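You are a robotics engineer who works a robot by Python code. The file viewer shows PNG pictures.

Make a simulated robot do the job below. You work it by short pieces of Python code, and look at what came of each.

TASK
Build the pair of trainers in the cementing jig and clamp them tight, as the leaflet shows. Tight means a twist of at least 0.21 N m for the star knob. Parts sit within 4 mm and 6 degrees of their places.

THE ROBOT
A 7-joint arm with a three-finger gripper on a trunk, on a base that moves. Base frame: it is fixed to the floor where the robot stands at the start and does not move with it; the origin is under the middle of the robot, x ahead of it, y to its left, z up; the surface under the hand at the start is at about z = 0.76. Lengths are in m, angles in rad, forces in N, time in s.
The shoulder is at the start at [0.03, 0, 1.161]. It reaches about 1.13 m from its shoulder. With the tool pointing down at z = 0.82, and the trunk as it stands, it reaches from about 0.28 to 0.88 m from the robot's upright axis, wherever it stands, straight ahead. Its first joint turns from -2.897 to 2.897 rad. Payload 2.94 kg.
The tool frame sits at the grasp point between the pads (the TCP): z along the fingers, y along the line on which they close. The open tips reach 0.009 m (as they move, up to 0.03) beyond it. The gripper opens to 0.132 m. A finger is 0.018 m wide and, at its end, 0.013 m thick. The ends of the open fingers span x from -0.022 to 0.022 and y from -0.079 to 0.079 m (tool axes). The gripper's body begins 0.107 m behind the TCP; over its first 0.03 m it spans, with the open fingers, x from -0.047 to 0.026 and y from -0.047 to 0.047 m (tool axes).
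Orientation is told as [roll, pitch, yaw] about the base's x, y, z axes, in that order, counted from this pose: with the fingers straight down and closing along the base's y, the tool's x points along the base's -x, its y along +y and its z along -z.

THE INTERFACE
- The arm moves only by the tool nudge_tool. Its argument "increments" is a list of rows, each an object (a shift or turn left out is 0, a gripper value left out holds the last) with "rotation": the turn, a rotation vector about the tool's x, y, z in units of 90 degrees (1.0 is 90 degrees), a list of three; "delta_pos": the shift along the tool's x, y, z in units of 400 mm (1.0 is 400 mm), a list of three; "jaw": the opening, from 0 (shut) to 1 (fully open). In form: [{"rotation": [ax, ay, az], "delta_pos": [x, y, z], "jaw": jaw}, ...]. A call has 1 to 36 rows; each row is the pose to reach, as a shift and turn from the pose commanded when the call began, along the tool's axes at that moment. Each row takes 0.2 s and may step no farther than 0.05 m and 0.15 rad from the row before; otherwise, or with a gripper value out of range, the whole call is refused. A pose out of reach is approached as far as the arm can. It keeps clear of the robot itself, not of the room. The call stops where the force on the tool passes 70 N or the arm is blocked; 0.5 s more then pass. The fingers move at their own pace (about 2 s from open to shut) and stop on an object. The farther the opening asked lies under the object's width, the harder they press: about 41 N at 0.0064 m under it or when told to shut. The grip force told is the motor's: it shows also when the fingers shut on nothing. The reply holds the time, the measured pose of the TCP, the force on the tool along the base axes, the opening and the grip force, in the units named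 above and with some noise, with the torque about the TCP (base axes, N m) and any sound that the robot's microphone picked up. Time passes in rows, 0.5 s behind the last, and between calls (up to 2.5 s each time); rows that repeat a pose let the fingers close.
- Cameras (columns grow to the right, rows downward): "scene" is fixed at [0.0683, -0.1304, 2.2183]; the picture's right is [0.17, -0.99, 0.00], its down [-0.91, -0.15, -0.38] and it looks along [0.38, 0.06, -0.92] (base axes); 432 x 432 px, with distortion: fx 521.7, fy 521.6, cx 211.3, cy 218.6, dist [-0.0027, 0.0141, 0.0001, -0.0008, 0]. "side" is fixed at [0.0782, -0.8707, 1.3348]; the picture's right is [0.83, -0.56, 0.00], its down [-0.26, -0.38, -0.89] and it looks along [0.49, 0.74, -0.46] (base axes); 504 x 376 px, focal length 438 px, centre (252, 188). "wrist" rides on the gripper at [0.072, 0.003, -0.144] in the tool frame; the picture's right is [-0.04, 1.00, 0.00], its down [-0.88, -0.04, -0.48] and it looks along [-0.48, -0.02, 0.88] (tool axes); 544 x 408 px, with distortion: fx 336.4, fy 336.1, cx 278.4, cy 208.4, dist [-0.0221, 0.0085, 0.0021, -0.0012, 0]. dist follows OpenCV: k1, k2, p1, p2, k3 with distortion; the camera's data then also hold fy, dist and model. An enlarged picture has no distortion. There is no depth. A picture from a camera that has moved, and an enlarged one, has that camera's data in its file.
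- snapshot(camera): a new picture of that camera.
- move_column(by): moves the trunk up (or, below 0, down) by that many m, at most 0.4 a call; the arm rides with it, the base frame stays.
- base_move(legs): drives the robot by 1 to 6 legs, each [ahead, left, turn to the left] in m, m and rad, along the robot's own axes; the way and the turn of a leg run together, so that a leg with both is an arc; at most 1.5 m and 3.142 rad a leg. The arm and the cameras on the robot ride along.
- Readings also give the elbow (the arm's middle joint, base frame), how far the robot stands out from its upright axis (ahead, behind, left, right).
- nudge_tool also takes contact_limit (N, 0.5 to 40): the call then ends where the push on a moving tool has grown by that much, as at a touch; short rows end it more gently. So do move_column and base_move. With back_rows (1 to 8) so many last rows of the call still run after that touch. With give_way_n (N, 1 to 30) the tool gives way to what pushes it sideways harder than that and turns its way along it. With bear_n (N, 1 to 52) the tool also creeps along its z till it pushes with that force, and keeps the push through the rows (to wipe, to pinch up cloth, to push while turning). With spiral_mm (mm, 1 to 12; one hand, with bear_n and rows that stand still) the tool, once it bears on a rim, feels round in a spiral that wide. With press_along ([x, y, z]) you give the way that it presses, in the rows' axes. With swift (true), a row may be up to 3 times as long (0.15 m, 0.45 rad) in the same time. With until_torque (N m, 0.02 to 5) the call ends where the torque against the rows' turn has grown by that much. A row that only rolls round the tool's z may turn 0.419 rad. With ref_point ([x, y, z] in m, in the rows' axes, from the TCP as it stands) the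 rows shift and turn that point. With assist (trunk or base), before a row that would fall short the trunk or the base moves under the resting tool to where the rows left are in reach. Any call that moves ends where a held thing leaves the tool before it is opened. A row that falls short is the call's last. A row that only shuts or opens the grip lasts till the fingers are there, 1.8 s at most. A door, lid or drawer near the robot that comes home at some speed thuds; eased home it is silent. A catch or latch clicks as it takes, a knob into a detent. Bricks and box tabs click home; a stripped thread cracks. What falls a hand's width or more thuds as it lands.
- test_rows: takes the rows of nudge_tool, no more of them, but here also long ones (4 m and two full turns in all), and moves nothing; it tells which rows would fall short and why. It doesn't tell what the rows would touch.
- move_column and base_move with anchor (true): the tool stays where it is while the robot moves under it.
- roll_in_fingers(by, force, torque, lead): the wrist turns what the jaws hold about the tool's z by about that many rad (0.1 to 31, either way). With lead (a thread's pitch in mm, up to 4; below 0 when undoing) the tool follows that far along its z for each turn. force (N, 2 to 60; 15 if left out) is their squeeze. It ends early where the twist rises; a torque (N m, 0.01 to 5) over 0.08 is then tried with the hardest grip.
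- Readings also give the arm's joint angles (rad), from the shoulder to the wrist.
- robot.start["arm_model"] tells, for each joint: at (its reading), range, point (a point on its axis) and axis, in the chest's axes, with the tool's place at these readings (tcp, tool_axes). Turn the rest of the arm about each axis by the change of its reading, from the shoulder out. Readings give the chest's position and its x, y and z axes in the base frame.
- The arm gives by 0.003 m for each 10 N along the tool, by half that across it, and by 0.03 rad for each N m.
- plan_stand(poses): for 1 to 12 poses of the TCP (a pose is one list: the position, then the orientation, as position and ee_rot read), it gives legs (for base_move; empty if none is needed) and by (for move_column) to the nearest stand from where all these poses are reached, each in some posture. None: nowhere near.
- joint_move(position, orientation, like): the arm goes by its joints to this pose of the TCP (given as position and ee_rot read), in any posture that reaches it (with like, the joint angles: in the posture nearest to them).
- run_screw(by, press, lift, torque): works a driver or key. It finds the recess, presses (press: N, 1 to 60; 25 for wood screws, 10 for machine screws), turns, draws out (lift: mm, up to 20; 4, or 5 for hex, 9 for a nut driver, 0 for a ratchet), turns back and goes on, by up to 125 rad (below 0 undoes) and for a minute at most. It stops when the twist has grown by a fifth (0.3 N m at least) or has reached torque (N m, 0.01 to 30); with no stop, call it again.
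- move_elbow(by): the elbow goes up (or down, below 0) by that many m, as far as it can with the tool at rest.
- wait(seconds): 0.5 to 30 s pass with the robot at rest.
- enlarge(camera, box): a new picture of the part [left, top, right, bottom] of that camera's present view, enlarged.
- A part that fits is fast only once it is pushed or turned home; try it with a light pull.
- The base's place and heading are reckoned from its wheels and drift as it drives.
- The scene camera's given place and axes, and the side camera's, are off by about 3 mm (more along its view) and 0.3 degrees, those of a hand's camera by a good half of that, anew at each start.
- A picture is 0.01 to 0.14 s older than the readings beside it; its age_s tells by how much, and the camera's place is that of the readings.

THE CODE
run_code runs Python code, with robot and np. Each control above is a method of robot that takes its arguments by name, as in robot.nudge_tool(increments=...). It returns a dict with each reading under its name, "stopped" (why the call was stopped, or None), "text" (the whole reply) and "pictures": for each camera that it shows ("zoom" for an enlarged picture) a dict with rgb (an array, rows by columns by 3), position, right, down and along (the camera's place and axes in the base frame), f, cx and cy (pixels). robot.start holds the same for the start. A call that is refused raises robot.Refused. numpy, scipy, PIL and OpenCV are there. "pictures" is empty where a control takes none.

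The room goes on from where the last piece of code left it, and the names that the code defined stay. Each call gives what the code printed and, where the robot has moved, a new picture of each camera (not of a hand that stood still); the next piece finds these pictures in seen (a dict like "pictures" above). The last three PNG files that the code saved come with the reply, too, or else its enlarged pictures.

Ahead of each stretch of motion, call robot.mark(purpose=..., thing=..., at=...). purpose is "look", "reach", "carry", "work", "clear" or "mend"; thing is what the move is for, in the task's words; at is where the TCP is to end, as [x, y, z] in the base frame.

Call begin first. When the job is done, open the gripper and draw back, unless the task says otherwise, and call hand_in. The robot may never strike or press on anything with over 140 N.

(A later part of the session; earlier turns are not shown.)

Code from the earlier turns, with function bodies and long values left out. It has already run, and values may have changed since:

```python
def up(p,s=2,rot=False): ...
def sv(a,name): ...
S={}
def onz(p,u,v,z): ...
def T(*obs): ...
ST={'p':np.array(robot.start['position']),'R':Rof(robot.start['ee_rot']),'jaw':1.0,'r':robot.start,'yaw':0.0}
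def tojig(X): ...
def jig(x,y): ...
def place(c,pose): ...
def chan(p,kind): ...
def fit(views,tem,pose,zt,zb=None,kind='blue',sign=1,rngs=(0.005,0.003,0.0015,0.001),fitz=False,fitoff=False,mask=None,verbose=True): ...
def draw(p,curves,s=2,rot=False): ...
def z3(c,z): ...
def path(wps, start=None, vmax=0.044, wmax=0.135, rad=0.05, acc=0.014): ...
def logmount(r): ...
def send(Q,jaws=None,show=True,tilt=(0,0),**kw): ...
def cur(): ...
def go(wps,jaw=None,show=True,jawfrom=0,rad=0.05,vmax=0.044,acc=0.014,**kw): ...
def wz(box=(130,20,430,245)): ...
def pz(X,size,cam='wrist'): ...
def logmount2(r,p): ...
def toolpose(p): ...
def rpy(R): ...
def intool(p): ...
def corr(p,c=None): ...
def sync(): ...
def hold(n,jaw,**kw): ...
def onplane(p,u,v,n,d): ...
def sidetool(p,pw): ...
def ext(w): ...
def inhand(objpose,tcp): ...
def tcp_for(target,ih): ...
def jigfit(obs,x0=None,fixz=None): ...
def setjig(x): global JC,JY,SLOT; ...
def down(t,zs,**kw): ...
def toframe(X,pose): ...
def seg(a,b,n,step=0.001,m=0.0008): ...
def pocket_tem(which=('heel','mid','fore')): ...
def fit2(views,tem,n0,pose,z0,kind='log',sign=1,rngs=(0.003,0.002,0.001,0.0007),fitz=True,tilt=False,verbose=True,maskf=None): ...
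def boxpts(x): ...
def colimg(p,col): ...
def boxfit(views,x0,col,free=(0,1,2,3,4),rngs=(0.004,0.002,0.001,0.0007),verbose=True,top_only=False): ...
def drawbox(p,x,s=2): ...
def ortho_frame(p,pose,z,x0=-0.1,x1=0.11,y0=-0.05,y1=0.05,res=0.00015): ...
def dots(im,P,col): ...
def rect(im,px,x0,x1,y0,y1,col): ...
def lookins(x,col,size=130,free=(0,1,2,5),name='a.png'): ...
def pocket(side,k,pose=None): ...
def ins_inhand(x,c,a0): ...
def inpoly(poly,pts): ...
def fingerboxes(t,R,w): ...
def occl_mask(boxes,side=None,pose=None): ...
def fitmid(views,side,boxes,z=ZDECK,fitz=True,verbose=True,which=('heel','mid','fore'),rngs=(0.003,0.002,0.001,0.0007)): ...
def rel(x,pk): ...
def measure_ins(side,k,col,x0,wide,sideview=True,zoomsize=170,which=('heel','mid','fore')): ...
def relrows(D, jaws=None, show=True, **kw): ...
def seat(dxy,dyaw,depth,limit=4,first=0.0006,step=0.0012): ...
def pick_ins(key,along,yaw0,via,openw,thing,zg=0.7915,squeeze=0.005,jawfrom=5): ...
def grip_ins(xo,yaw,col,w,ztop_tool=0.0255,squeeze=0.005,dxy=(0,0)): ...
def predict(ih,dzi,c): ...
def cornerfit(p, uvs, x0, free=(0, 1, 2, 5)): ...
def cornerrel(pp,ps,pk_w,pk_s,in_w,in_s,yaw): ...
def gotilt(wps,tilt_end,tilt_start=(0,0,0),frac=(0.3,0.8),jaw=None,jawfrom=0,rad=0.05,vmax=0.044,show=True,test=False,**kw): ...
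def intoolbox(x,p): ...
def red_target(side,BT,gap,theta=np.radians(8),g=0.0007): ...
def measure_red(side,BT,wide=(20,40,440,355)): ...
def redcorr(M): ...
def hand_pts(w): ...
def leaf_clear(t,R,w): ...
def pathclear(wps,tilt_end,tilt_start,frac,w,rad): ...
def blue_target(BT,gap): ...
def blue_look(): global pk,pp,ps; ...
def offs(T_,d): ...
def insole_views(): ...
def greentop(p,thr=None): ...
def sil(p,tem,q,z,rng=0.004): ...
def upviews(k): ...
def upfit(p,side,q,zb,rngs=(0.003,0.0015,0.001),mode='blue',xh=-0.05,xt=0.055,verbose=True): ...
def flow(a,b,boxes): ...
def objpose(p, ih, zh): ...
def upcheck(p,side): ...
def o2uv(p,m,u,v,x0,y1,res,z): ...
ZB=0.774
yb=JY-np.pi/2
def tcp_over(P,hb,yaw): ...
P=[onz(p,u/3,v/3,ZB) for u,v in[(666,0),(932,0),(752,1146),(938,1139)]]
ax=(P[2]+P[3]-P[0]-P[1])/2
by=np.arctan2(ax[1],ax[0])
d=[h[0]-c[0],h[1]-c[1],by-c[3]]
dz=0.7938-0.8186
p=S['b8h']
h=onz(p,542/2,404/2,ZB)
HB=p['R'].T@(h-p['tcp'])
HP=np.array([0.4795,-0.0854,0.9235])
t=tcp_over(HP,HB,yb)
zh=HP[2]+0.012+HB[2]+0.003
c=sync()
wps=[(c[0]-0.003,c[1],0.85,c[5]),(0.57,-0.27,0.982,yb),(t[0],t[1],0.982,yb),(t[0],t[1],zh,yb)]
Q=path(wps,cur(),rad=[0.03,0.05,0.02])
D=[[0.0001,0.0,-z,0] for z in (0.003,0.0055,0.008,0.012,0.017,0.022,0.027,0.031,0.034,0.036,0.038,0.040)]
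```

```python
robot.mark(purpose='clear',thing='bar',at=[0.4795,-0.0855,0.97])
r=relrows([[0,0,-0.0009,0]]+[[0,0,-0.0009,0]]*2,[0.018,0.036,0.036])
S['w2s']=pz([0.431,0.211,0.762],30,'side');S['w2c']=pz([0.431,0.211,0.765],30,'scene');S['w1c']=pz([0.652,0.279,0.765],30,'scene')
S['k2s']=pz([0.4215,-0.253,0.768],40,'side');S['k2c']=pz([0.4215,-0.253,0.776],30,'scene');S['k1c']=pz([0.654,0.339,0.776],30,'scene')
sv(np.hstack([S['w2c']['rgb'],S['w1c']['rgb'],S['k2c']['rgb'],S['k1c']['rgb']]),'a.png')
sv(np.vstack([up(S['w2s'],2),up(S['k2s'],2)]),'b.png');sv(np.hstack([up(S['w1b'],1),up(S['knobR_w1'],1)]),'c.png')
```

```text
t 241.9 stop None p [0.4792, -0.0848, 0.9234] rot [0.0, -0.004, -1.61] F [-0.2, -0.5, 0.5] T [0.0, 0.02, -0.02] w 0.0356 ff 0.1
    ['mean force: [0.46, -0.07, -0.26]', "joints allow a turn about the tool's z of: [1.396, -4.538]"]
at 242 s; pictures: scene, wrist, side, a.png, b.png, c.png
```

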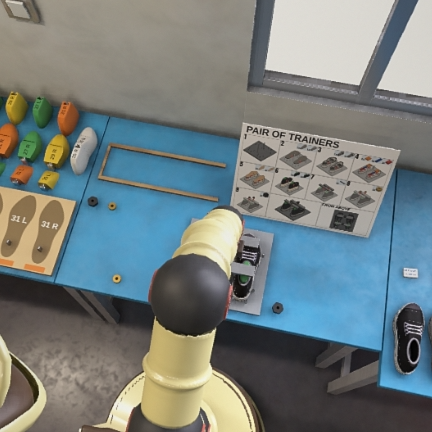

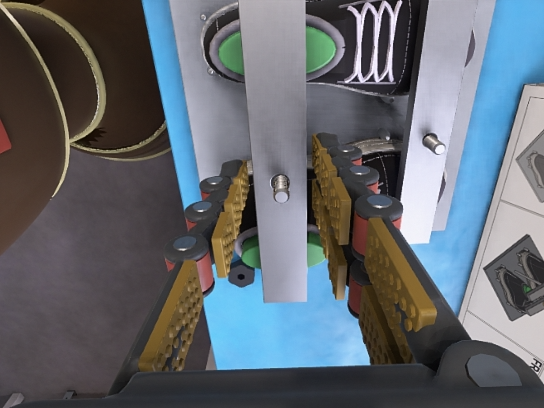

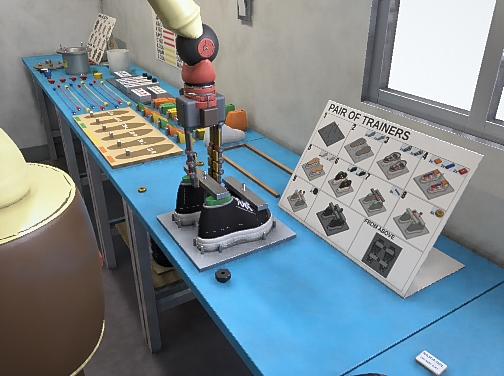

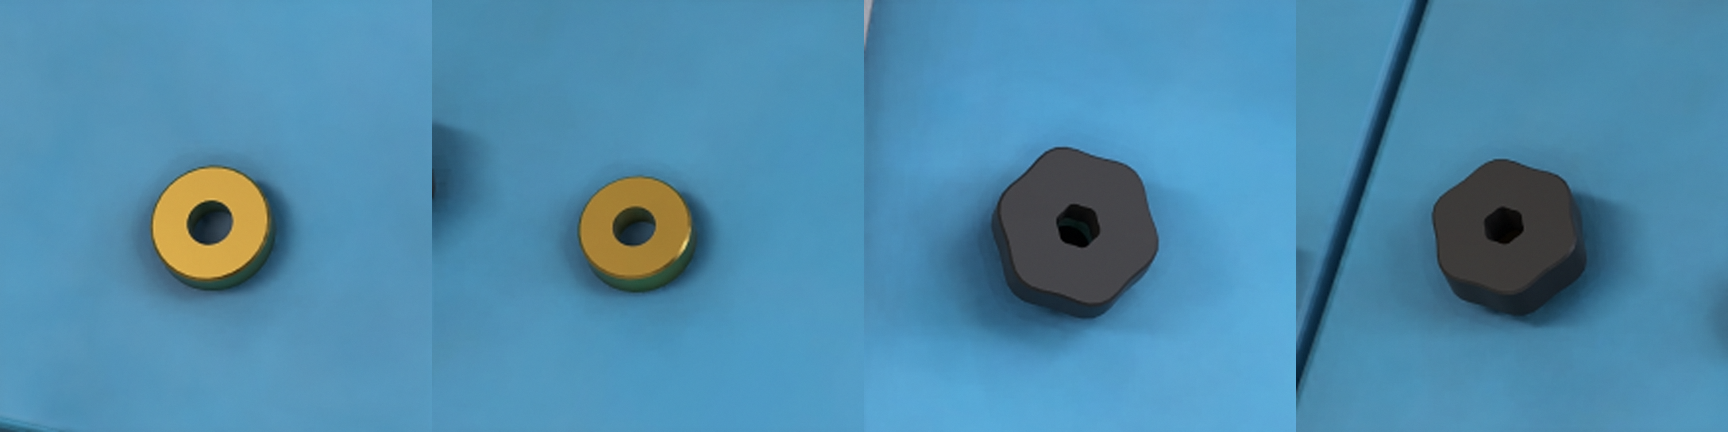

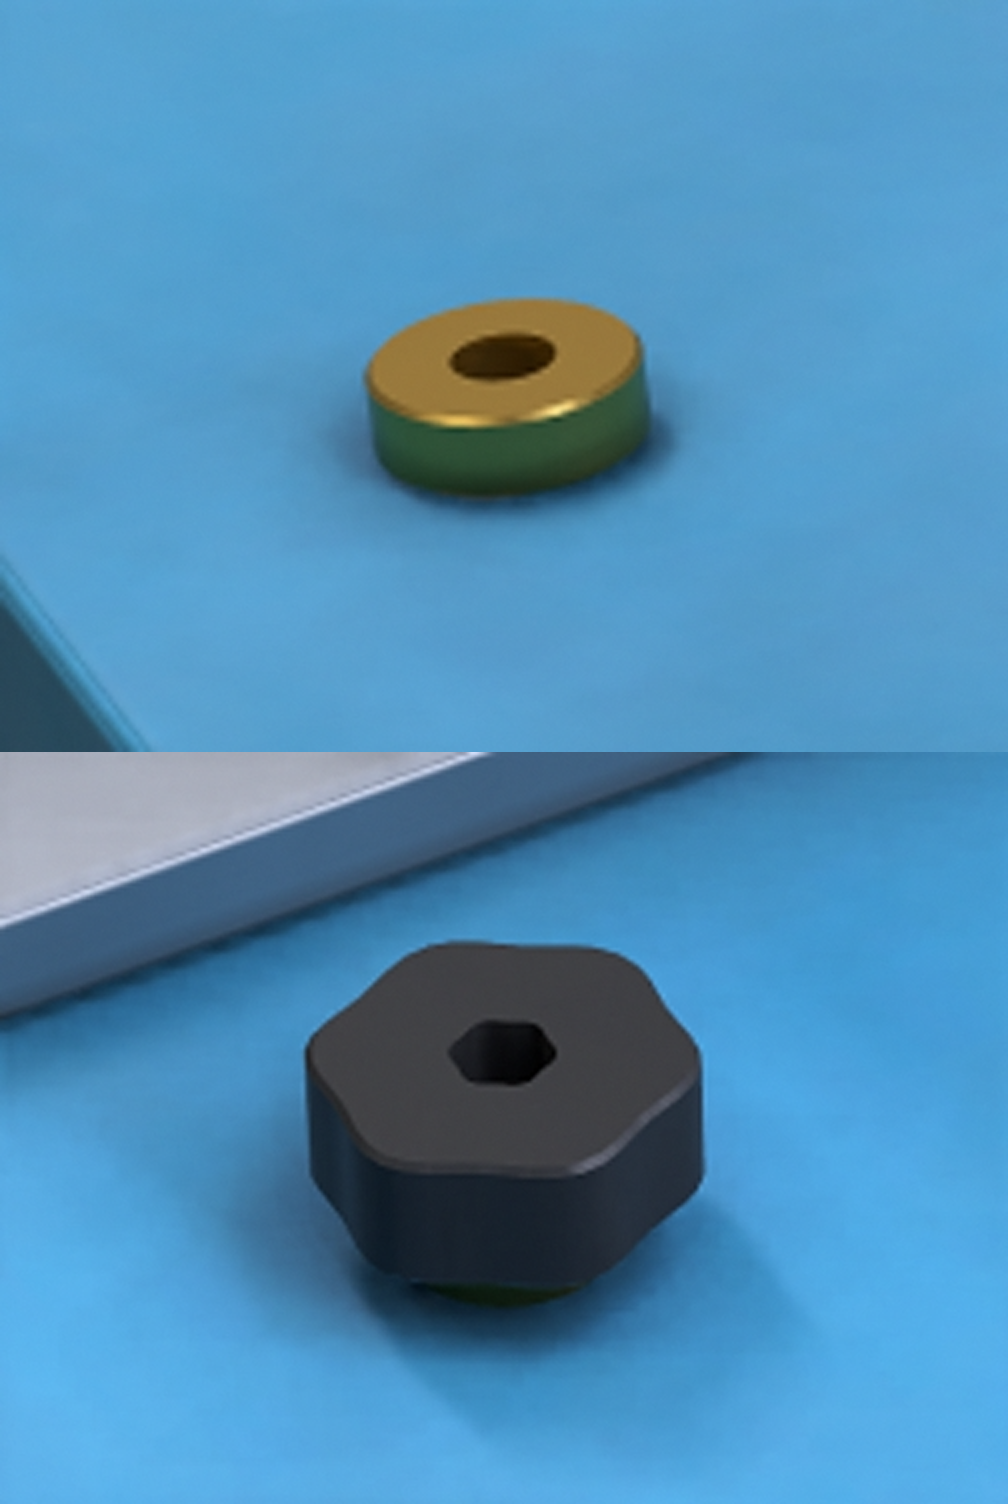

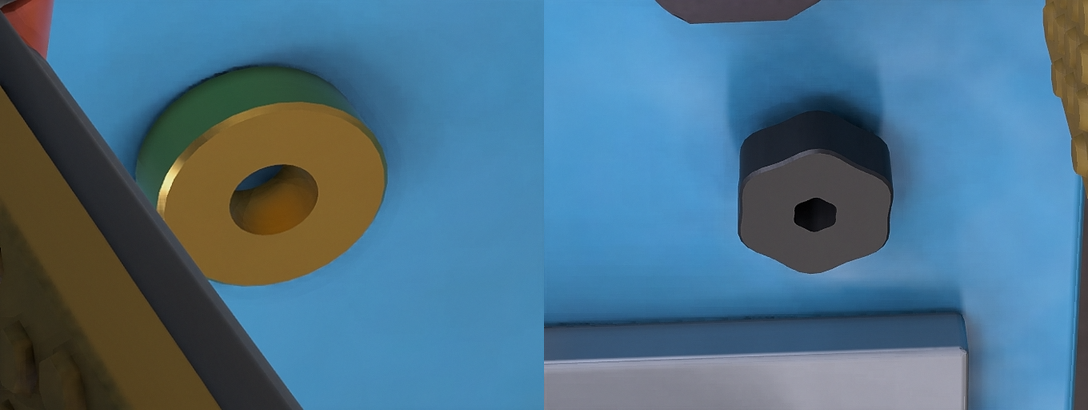

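```python
print(T((S['w2c'],209.5,222.5),(S['w2s'],251.5,178.5)),T((S['w1c'],202,226),(S['w1b'],274,200)),T((S['k2c'],1078-864,226),(S['k2s'],251,(1053-752)/2),(S['knobR_w1'],815-544,215)))
print('k1',T((S['k1c'],1504-1296,225),(S['k1a'],1355-1088,211)))
ZW=0.766
print(onz(S['w2c'],209.5,222.5,ZW),onz(S['w1c'],202,226,ZW),onz(S['w1b'],274,200,ZW))
c=sync()
robot.mark(purpose='reach',thing='washer',at=[0.431,0.2105,0.7895])
wps=[(c[0],c[1],0.972,c[5]),(0.455,0.07,0.965,yb),(0.431,0.2105,0.86,yb),(0.431,0.2105,0.815,yb)]
r=go(wps,rad=[0.02,0.05,0.03])
S['w3']=pz([0.431,0.2105,ZW],90);print(S['w3']['tcp'],rpy(S['w3']['R']))
sv(up(S['w3'],2),'a.png')
```

```text
(array([0.431 , 0.2148, 0.7634]), array([0.0643, 0.0643])) (array([0.652 , 0.2811, 0.7639]), array([1.7655, 1.7655])) (array([ 0.4219, -0.2521,  0.7761]), array([0.0845, 0.2057, 0.2675]))
k1 (array([0.6559, 0.3422, 0.7721]), array([1.6579, 1.6579]))
[0.4304 0.2142 0.766 ] [0.6509 0.2823 0.766 ] [0.6504 0.2785 0.766 ]
t 245.1 stop None p [0.4321, 0.209, 0.8145] rot [0.001, 0.003, -1.609] F [0.2, 0.0, -0.2] T [0.01, 0.03, 0.0] w 0.0356 ff 0.1
    ["joints allow a turn about the tool's z of: [0.698, -5.236]"]
[0.4309 0.2088 0.8139] [ 0.0037  0.0002 -1.6085]
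at 245 s; pictures: scene, wrist, side, a.png
```

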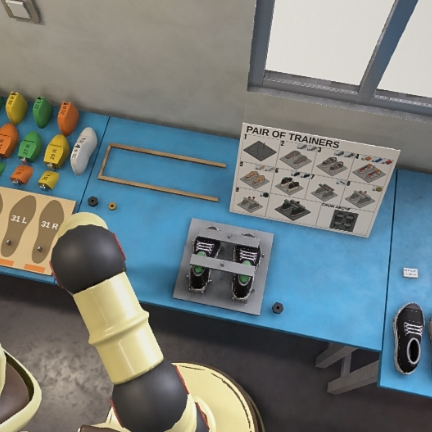

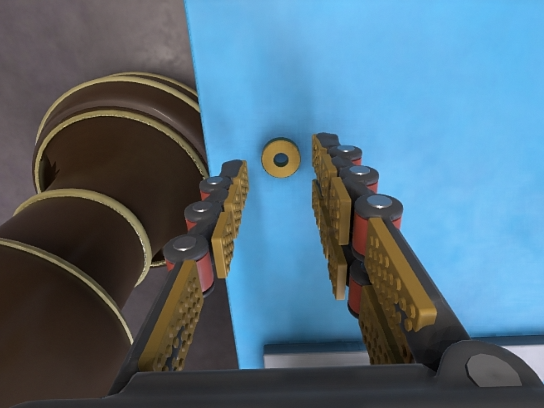

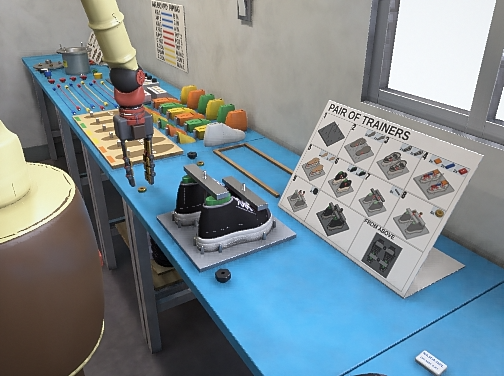

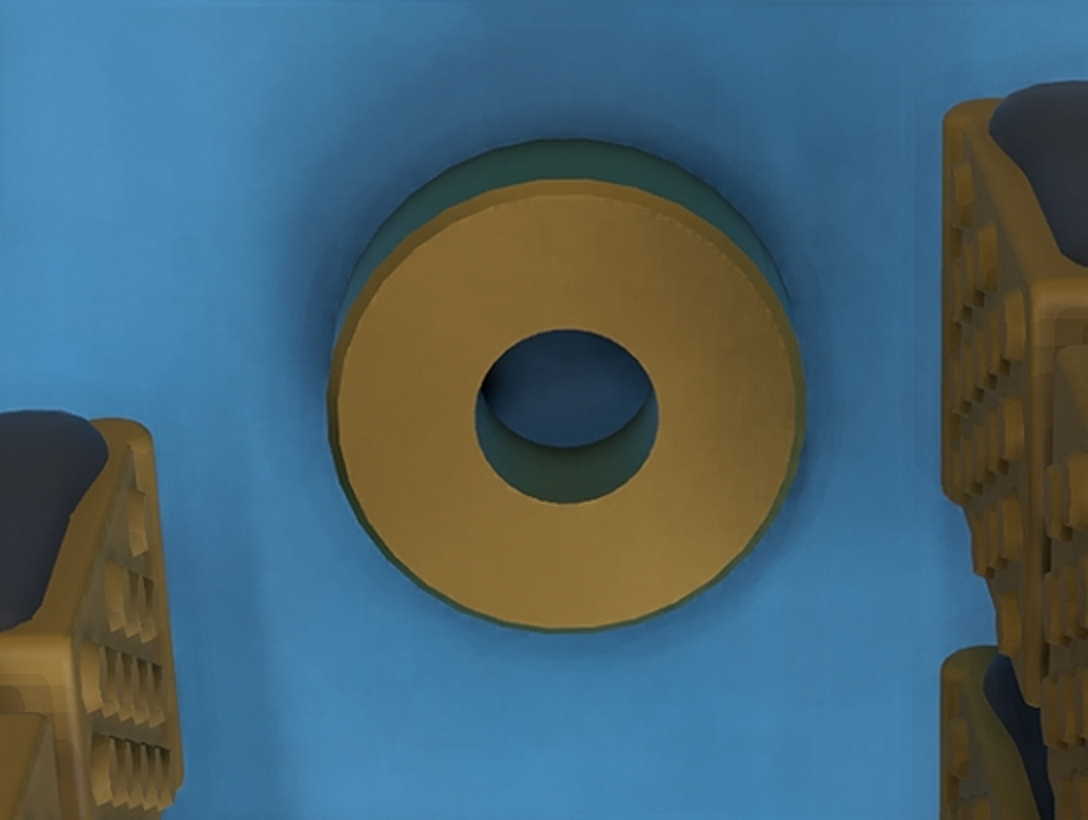

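```python
p=S['w3'];h=onz(p,567/2,416/2,ZW);print(h,np.linalg.norm(onz(p,328/2,208,ZW)-onz(p,805/2,208,ZW)),np.linalg.norm(onz(p,475.5/2,208,ZW)-onz(p,658.5/2,208,ZW)))
def grab(p,h,z,yaw=None,jaw0=None,jaw=0.016,n=3,zt=None):
    c=np.r_[p['tcp'],rpy(p['R'])[2]];z0=0.5*(c[2]+ST['p'][2])
    d=[h[0]-c[0],h[1]-c[1],0 if yaw is None else yaw-c[3]];dz=z-z0;print('d',np.round(d,4),dz)
    return relrows([[d[0]*s,d[1]*s,dz*u,d[2]*s] for s,u in((0.6,0.3),(1,0.65),(1,0.9),(1,1))]+[[d[0],d[1],dz,d[2]]]*n,[jaw0]*4+[jaw]*n)
r=grab(p,h,0.7898,jaw0=0.032,jaw=0.016)
S['w4']=corr(wz((235,141,325,209)));print(S['w4']['tcp'],rpy(S['w4']['R']))
S['w4s']=pz([0.431,0.211,0.77],40,'side')
sv(up(S['w4'],2),'a.png');sv(up(S['w4s'],2),'b.png')
```

```text
[0.4319 0.2103 0.766 ] 0.023746679425182136 0.00911036812535814
d [0.001  0.0015 0.    ] -0.02438763930398713
t 247.6 stop None p [0.4323, 0.2094, 0.7901] rot [0.006, -0.004, -1.61] F [0.5, 0.0, -0.7] T [-0.01, 0.0, 0.02] w 0.022 ff 35.0
    ['mean force: [0.21, -0.12, -0.1]', "joints allow a turn about the tool's z of: [0.698, -5.236]"]
[0.431  0.2116 0.7894] [ 0.0044 -0.0037 -1.6088]
at 248 s; pictures: scene, wrist, side, a.png, b.png
```

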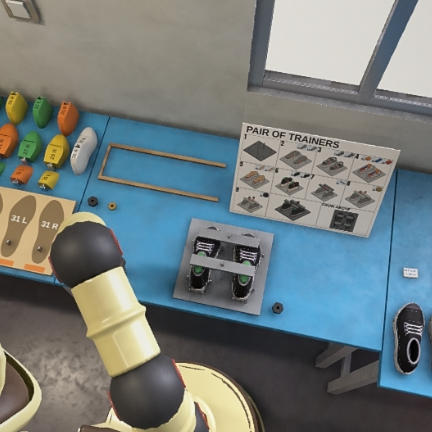

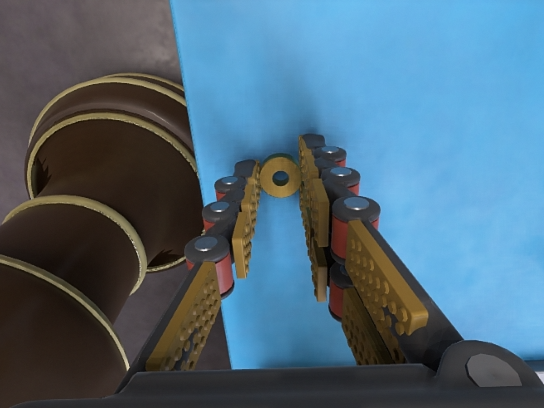

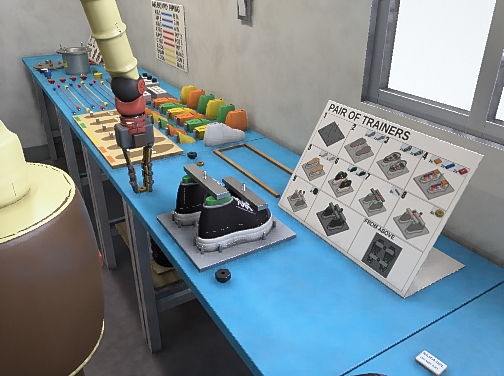

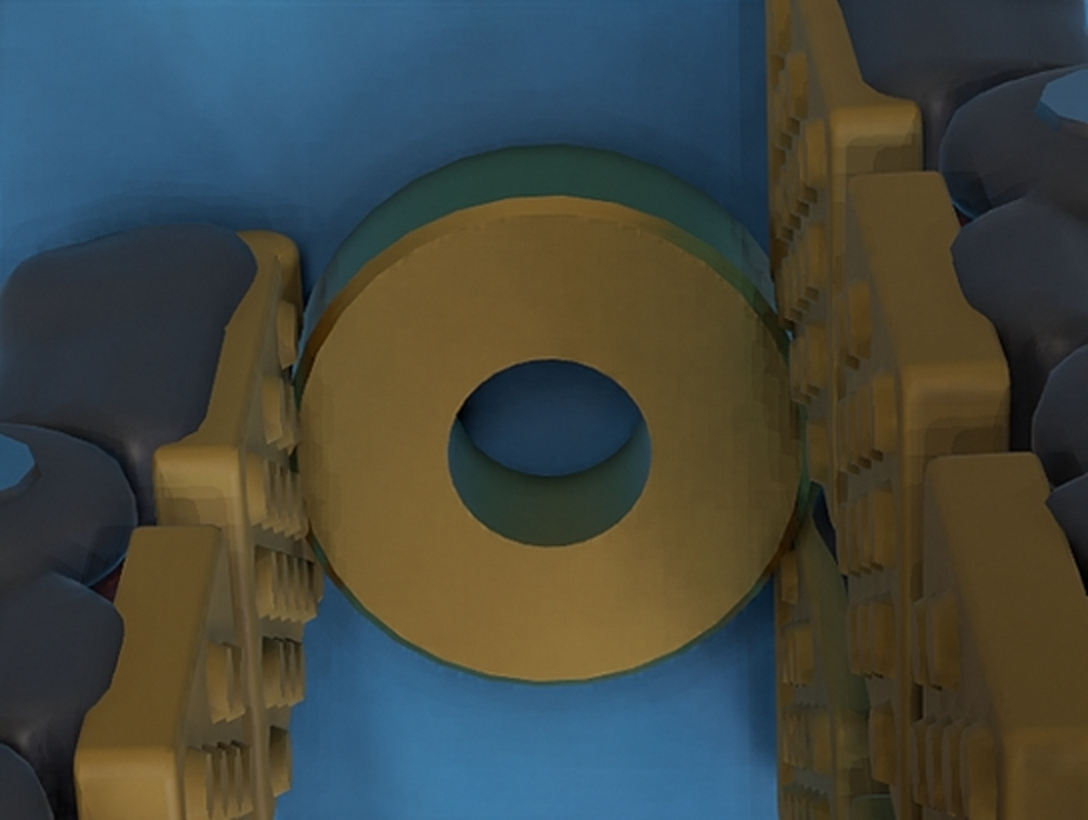

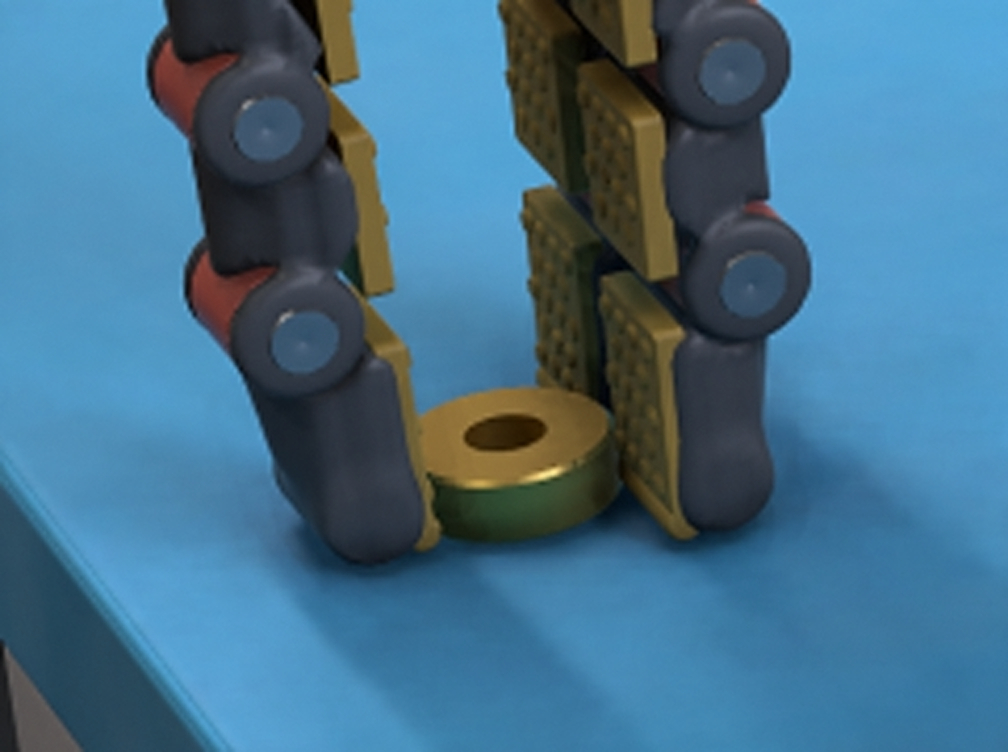

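```python
p=S['w4'];h=onz(p,549.5/2,453/2,ZW);print(np.linalg.norm(onz(p,448/2,226,ZW)-onz(p,651/2,226,ZW)))
HB=p['R'].T@(h-p['tcp']);print(HB)
HP=np.array([0.4797,-0.0858,0.9235])
t=tcp_over(HP,HB,yb);zh=HP[2]+0.008+HB[2]+0.0035;print(t,zh)
c=sync()
robot.mark(purpose='carry',thing='washer',at=[t[0],t[1],0.936])
wps=[(c[0],c[1],0.85,c[5]),(0.455,0.07,0.975,yb),(t[0],t[1],0.975,yb),(t[0],t[1],zh,yb)]
r=go(wps,rad=[0.03,0.05,0.015])
def peek(k,P):
    S[k]=corr(wz((235,135,325,203)));S[k+'s']=pz(P+[0,0,0.003],40,'side');print(S[k]['tcp'],rpy(S[k]['R']))
    sv(up(S[k],2),'a.png');sv(up(S[k+'s'],2),'b.png')
peek('w5',HP)
```

```text
0.009112100980972024
[0.     0.0003 0.0234]
[ 0.4794 -0.0858] 0.9583584360183234
t 251.1 stop None p [0.4817, -0.0884, 0.957] rot [-0.004, 0.004, -1.609] F [1.1, 0.4, -0.3] T [0.03, 0.0, 0.02] w 0.022 ff 34.3
    ["joints allow a turn about the tool's z of: [1.396, -4.538]"]
[ 0.4804 -0.088   0.9569] [-0.004   0.0036 -1.6087]
at 251 s; pictures: scene, wrist, side, a.png, b.png
```

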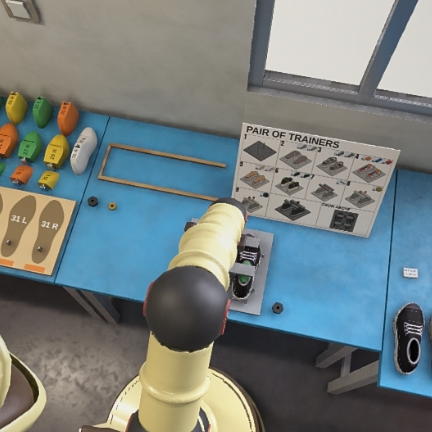

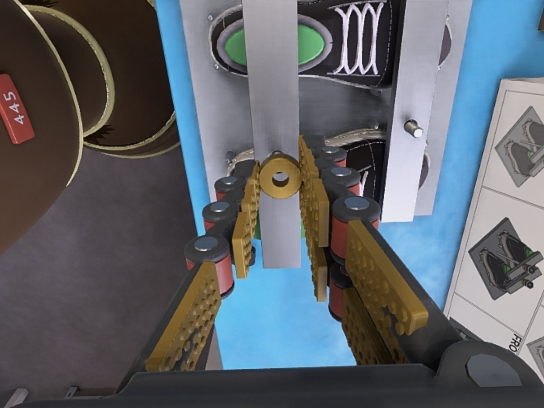

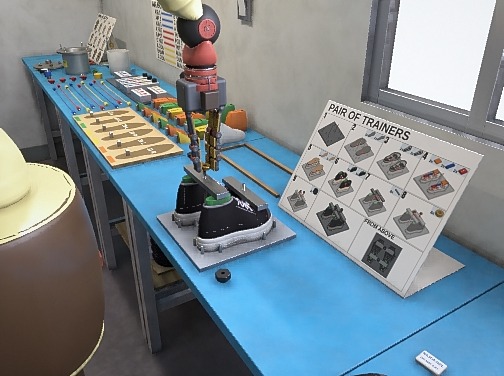

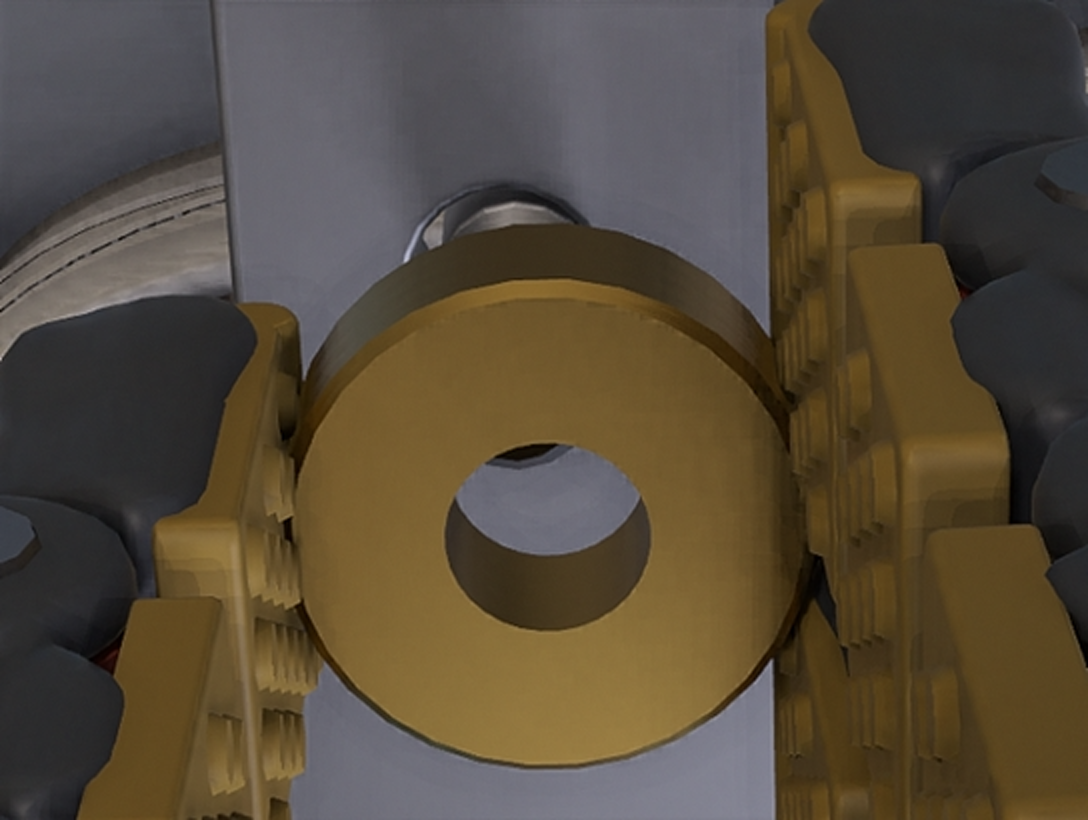

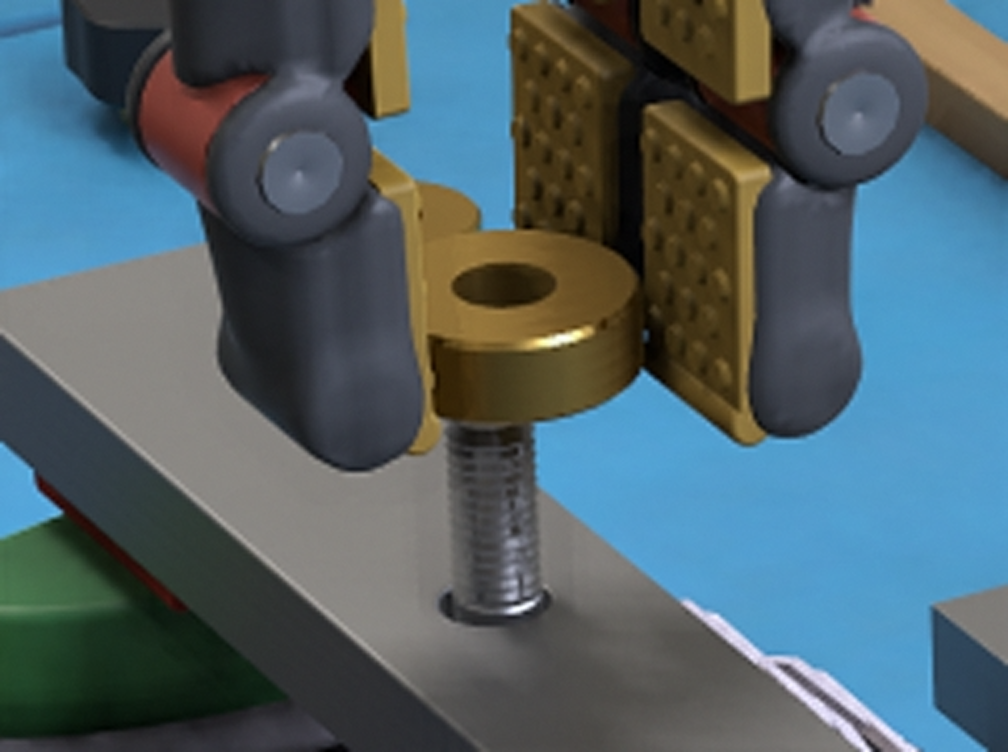

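```python
D=[[-0.0013,0.0016,-z,0] for z in (0.001,0.003,0.005,0.007,0.010,0.014,0.018,0.021,0.023,0.0245,0.026)]
r=relrows(D,contact_limit=7)
peek('w6',HP)
```

```text
t 253.8 stop stopped in row 11: the force on the tool changed by as much as was asked; the commanded pose now lies on the row's line, as far along as the tool got p [0.4796, -0.0851, 0.9364] rot [-0.004, 0.002, -1.609] F [0.2, -1.3, 1.5] T [-0.05, -0.05, -0.04] w 0.022 ff 34.3
    ["joints allow a turn about the tool's z of: [1.396, -4.538]", "stopped in row 11: the force on the tool changed by as much as was asked; the commanded pose now lies on the row's line, as far along as the tool got"]
[ 0.4802 -0.0849  0.9365] [-0.0028  0.0015 -1.609 ]
at 254 s; pictures: scene, wrist, side, a.png, b.png
```

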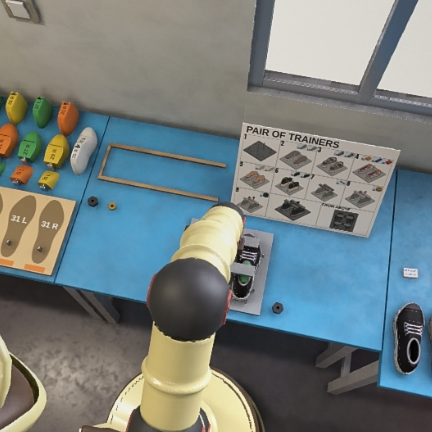

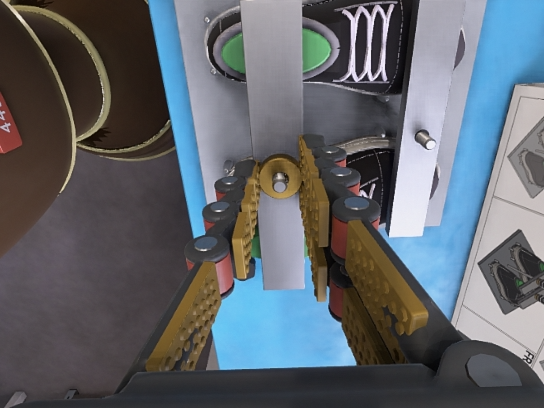

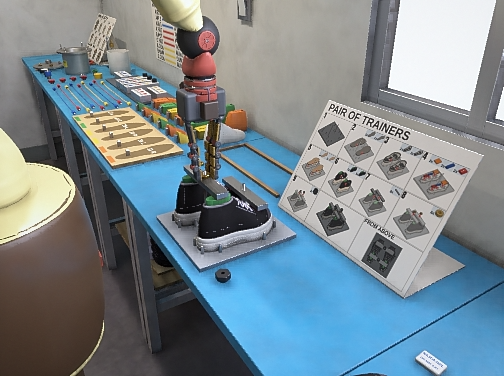

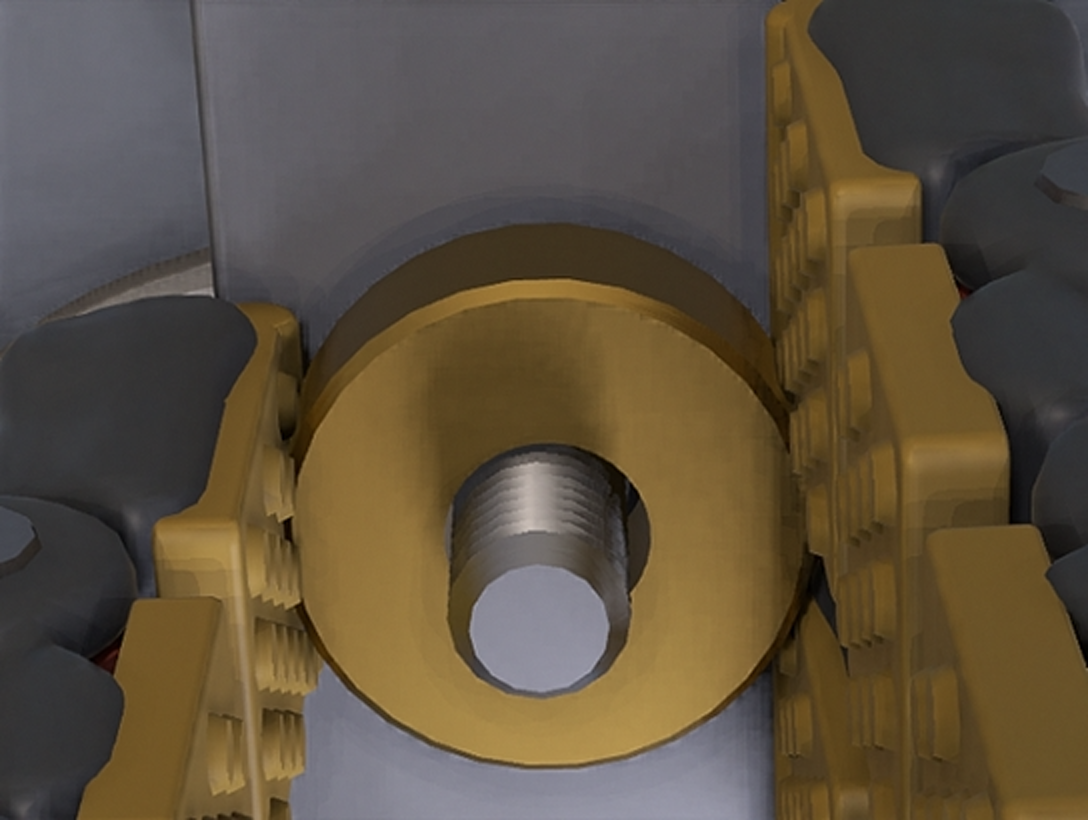

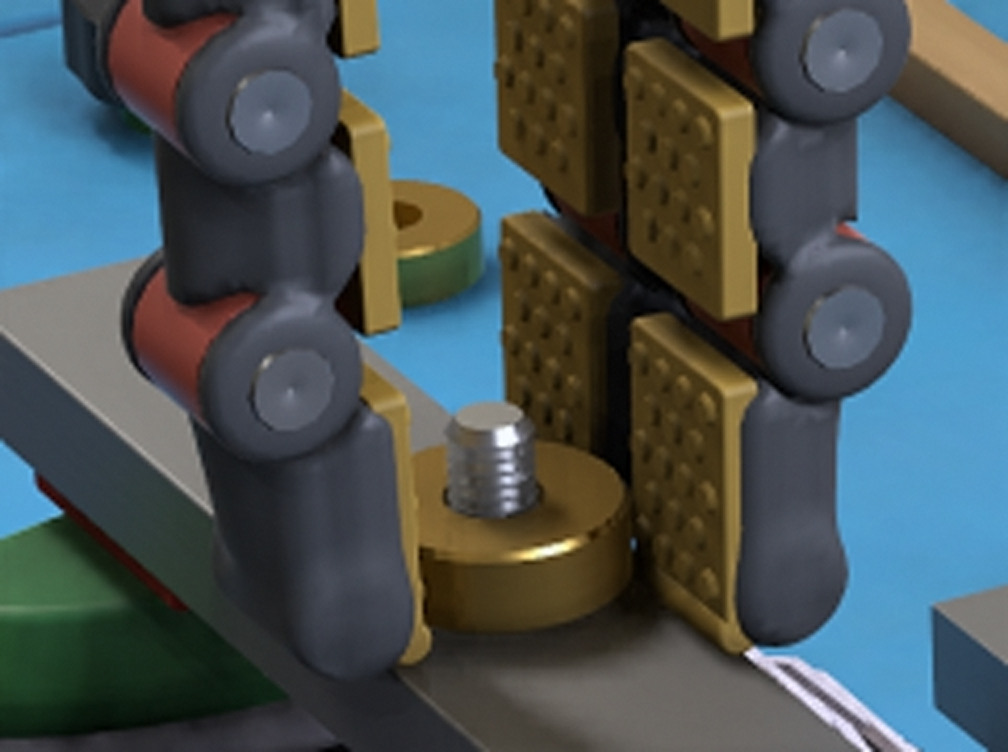

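```python
robot.mark(purpose='clear',thing='washer',at=[0.4797,-0.0855,0.97])
r=relrows([[0,0,-0.0005,0]]*2,0.034)
peek('w7',HP)
```

```text
t 255.0 stop None p [0.4797, -0.0862, 0.9361] rot [-0.004, 0.002, -1.611] F [-0.3, 1.0, 0.8] T [0.0, 0.01, 0.0] w 0.0338 ff 0.0
    ["joints allow a turn about the tool's z of: [1.396, -4.538]"]
[ 0.4781 -0.0851  0.9353] [-0.0042  0.0038 -1.6105]
at 255 s; pictures: scene, wrist, side, a.png, b.png
```

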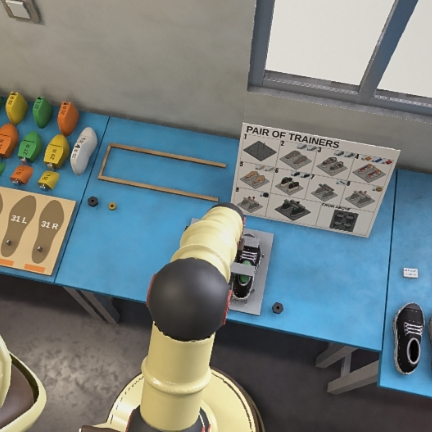

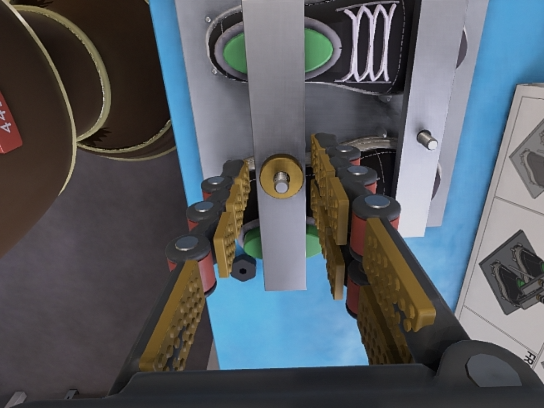

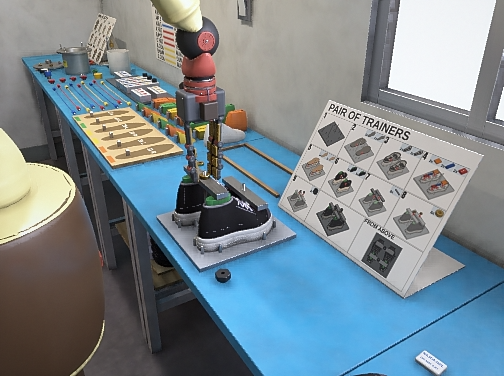

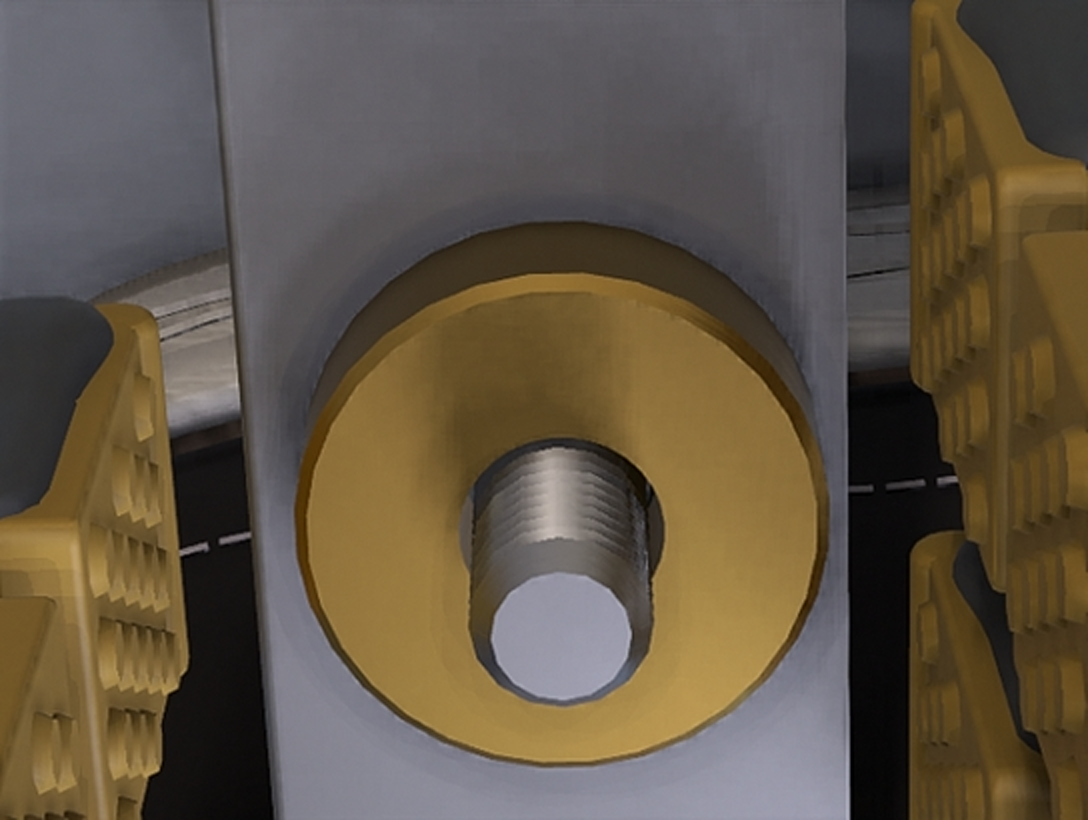

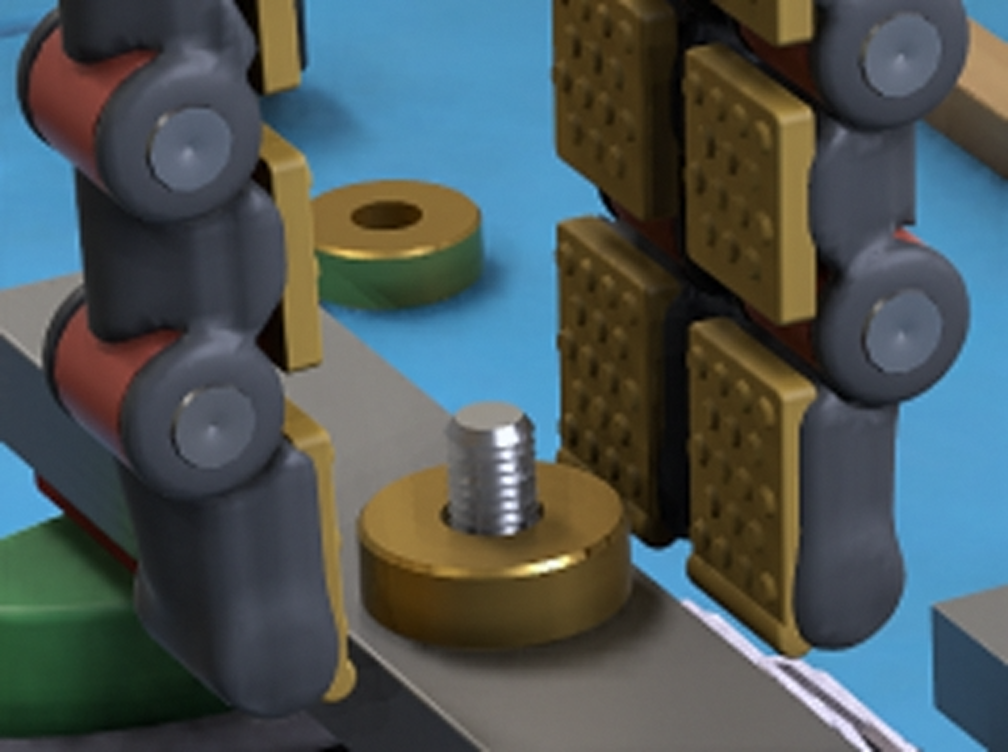

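```python
c=sync()
robot.mark(purpose='reach',thing='washer',at=[0.651,0.279,0.79])
wps=[(c[0],c[1],0.972,c[5]),(0.55,0.07,0.96,yb),(0.651,0.279,0.86,yb),(0.651,0.279,0.815,yb)]
r=go(wps,rad=[0.02,0.05,0.03])
S['w8']=pz([0.651,0.279,ZW],90);print(S['w8']['tcp'],rpy(S['w8']['R']))
S['k1b']=pz([0.654,0.339,0.776],90)
sv(up(S['w8'],2),'a.png');sv(up(S['k1b'],2),'b.png')
```

```text
t 258.9 stop None p [0.6521, 0.28, 0.8183] rot [0.002, 0.002, -1.602] F [-0.3, 0.3, 0.8] T [-0.02, -0.02, 0.01] w 0.0338 ff 0.1
    ["joints allow a turn about the tool's z of: [0.873, -5.061]"]
[0.6522 0.2804 0.8165] [ 0.0034  0.0018 -1.6025]
at 259 s; pictures: scene, wrist, side, a.png, b.png
```

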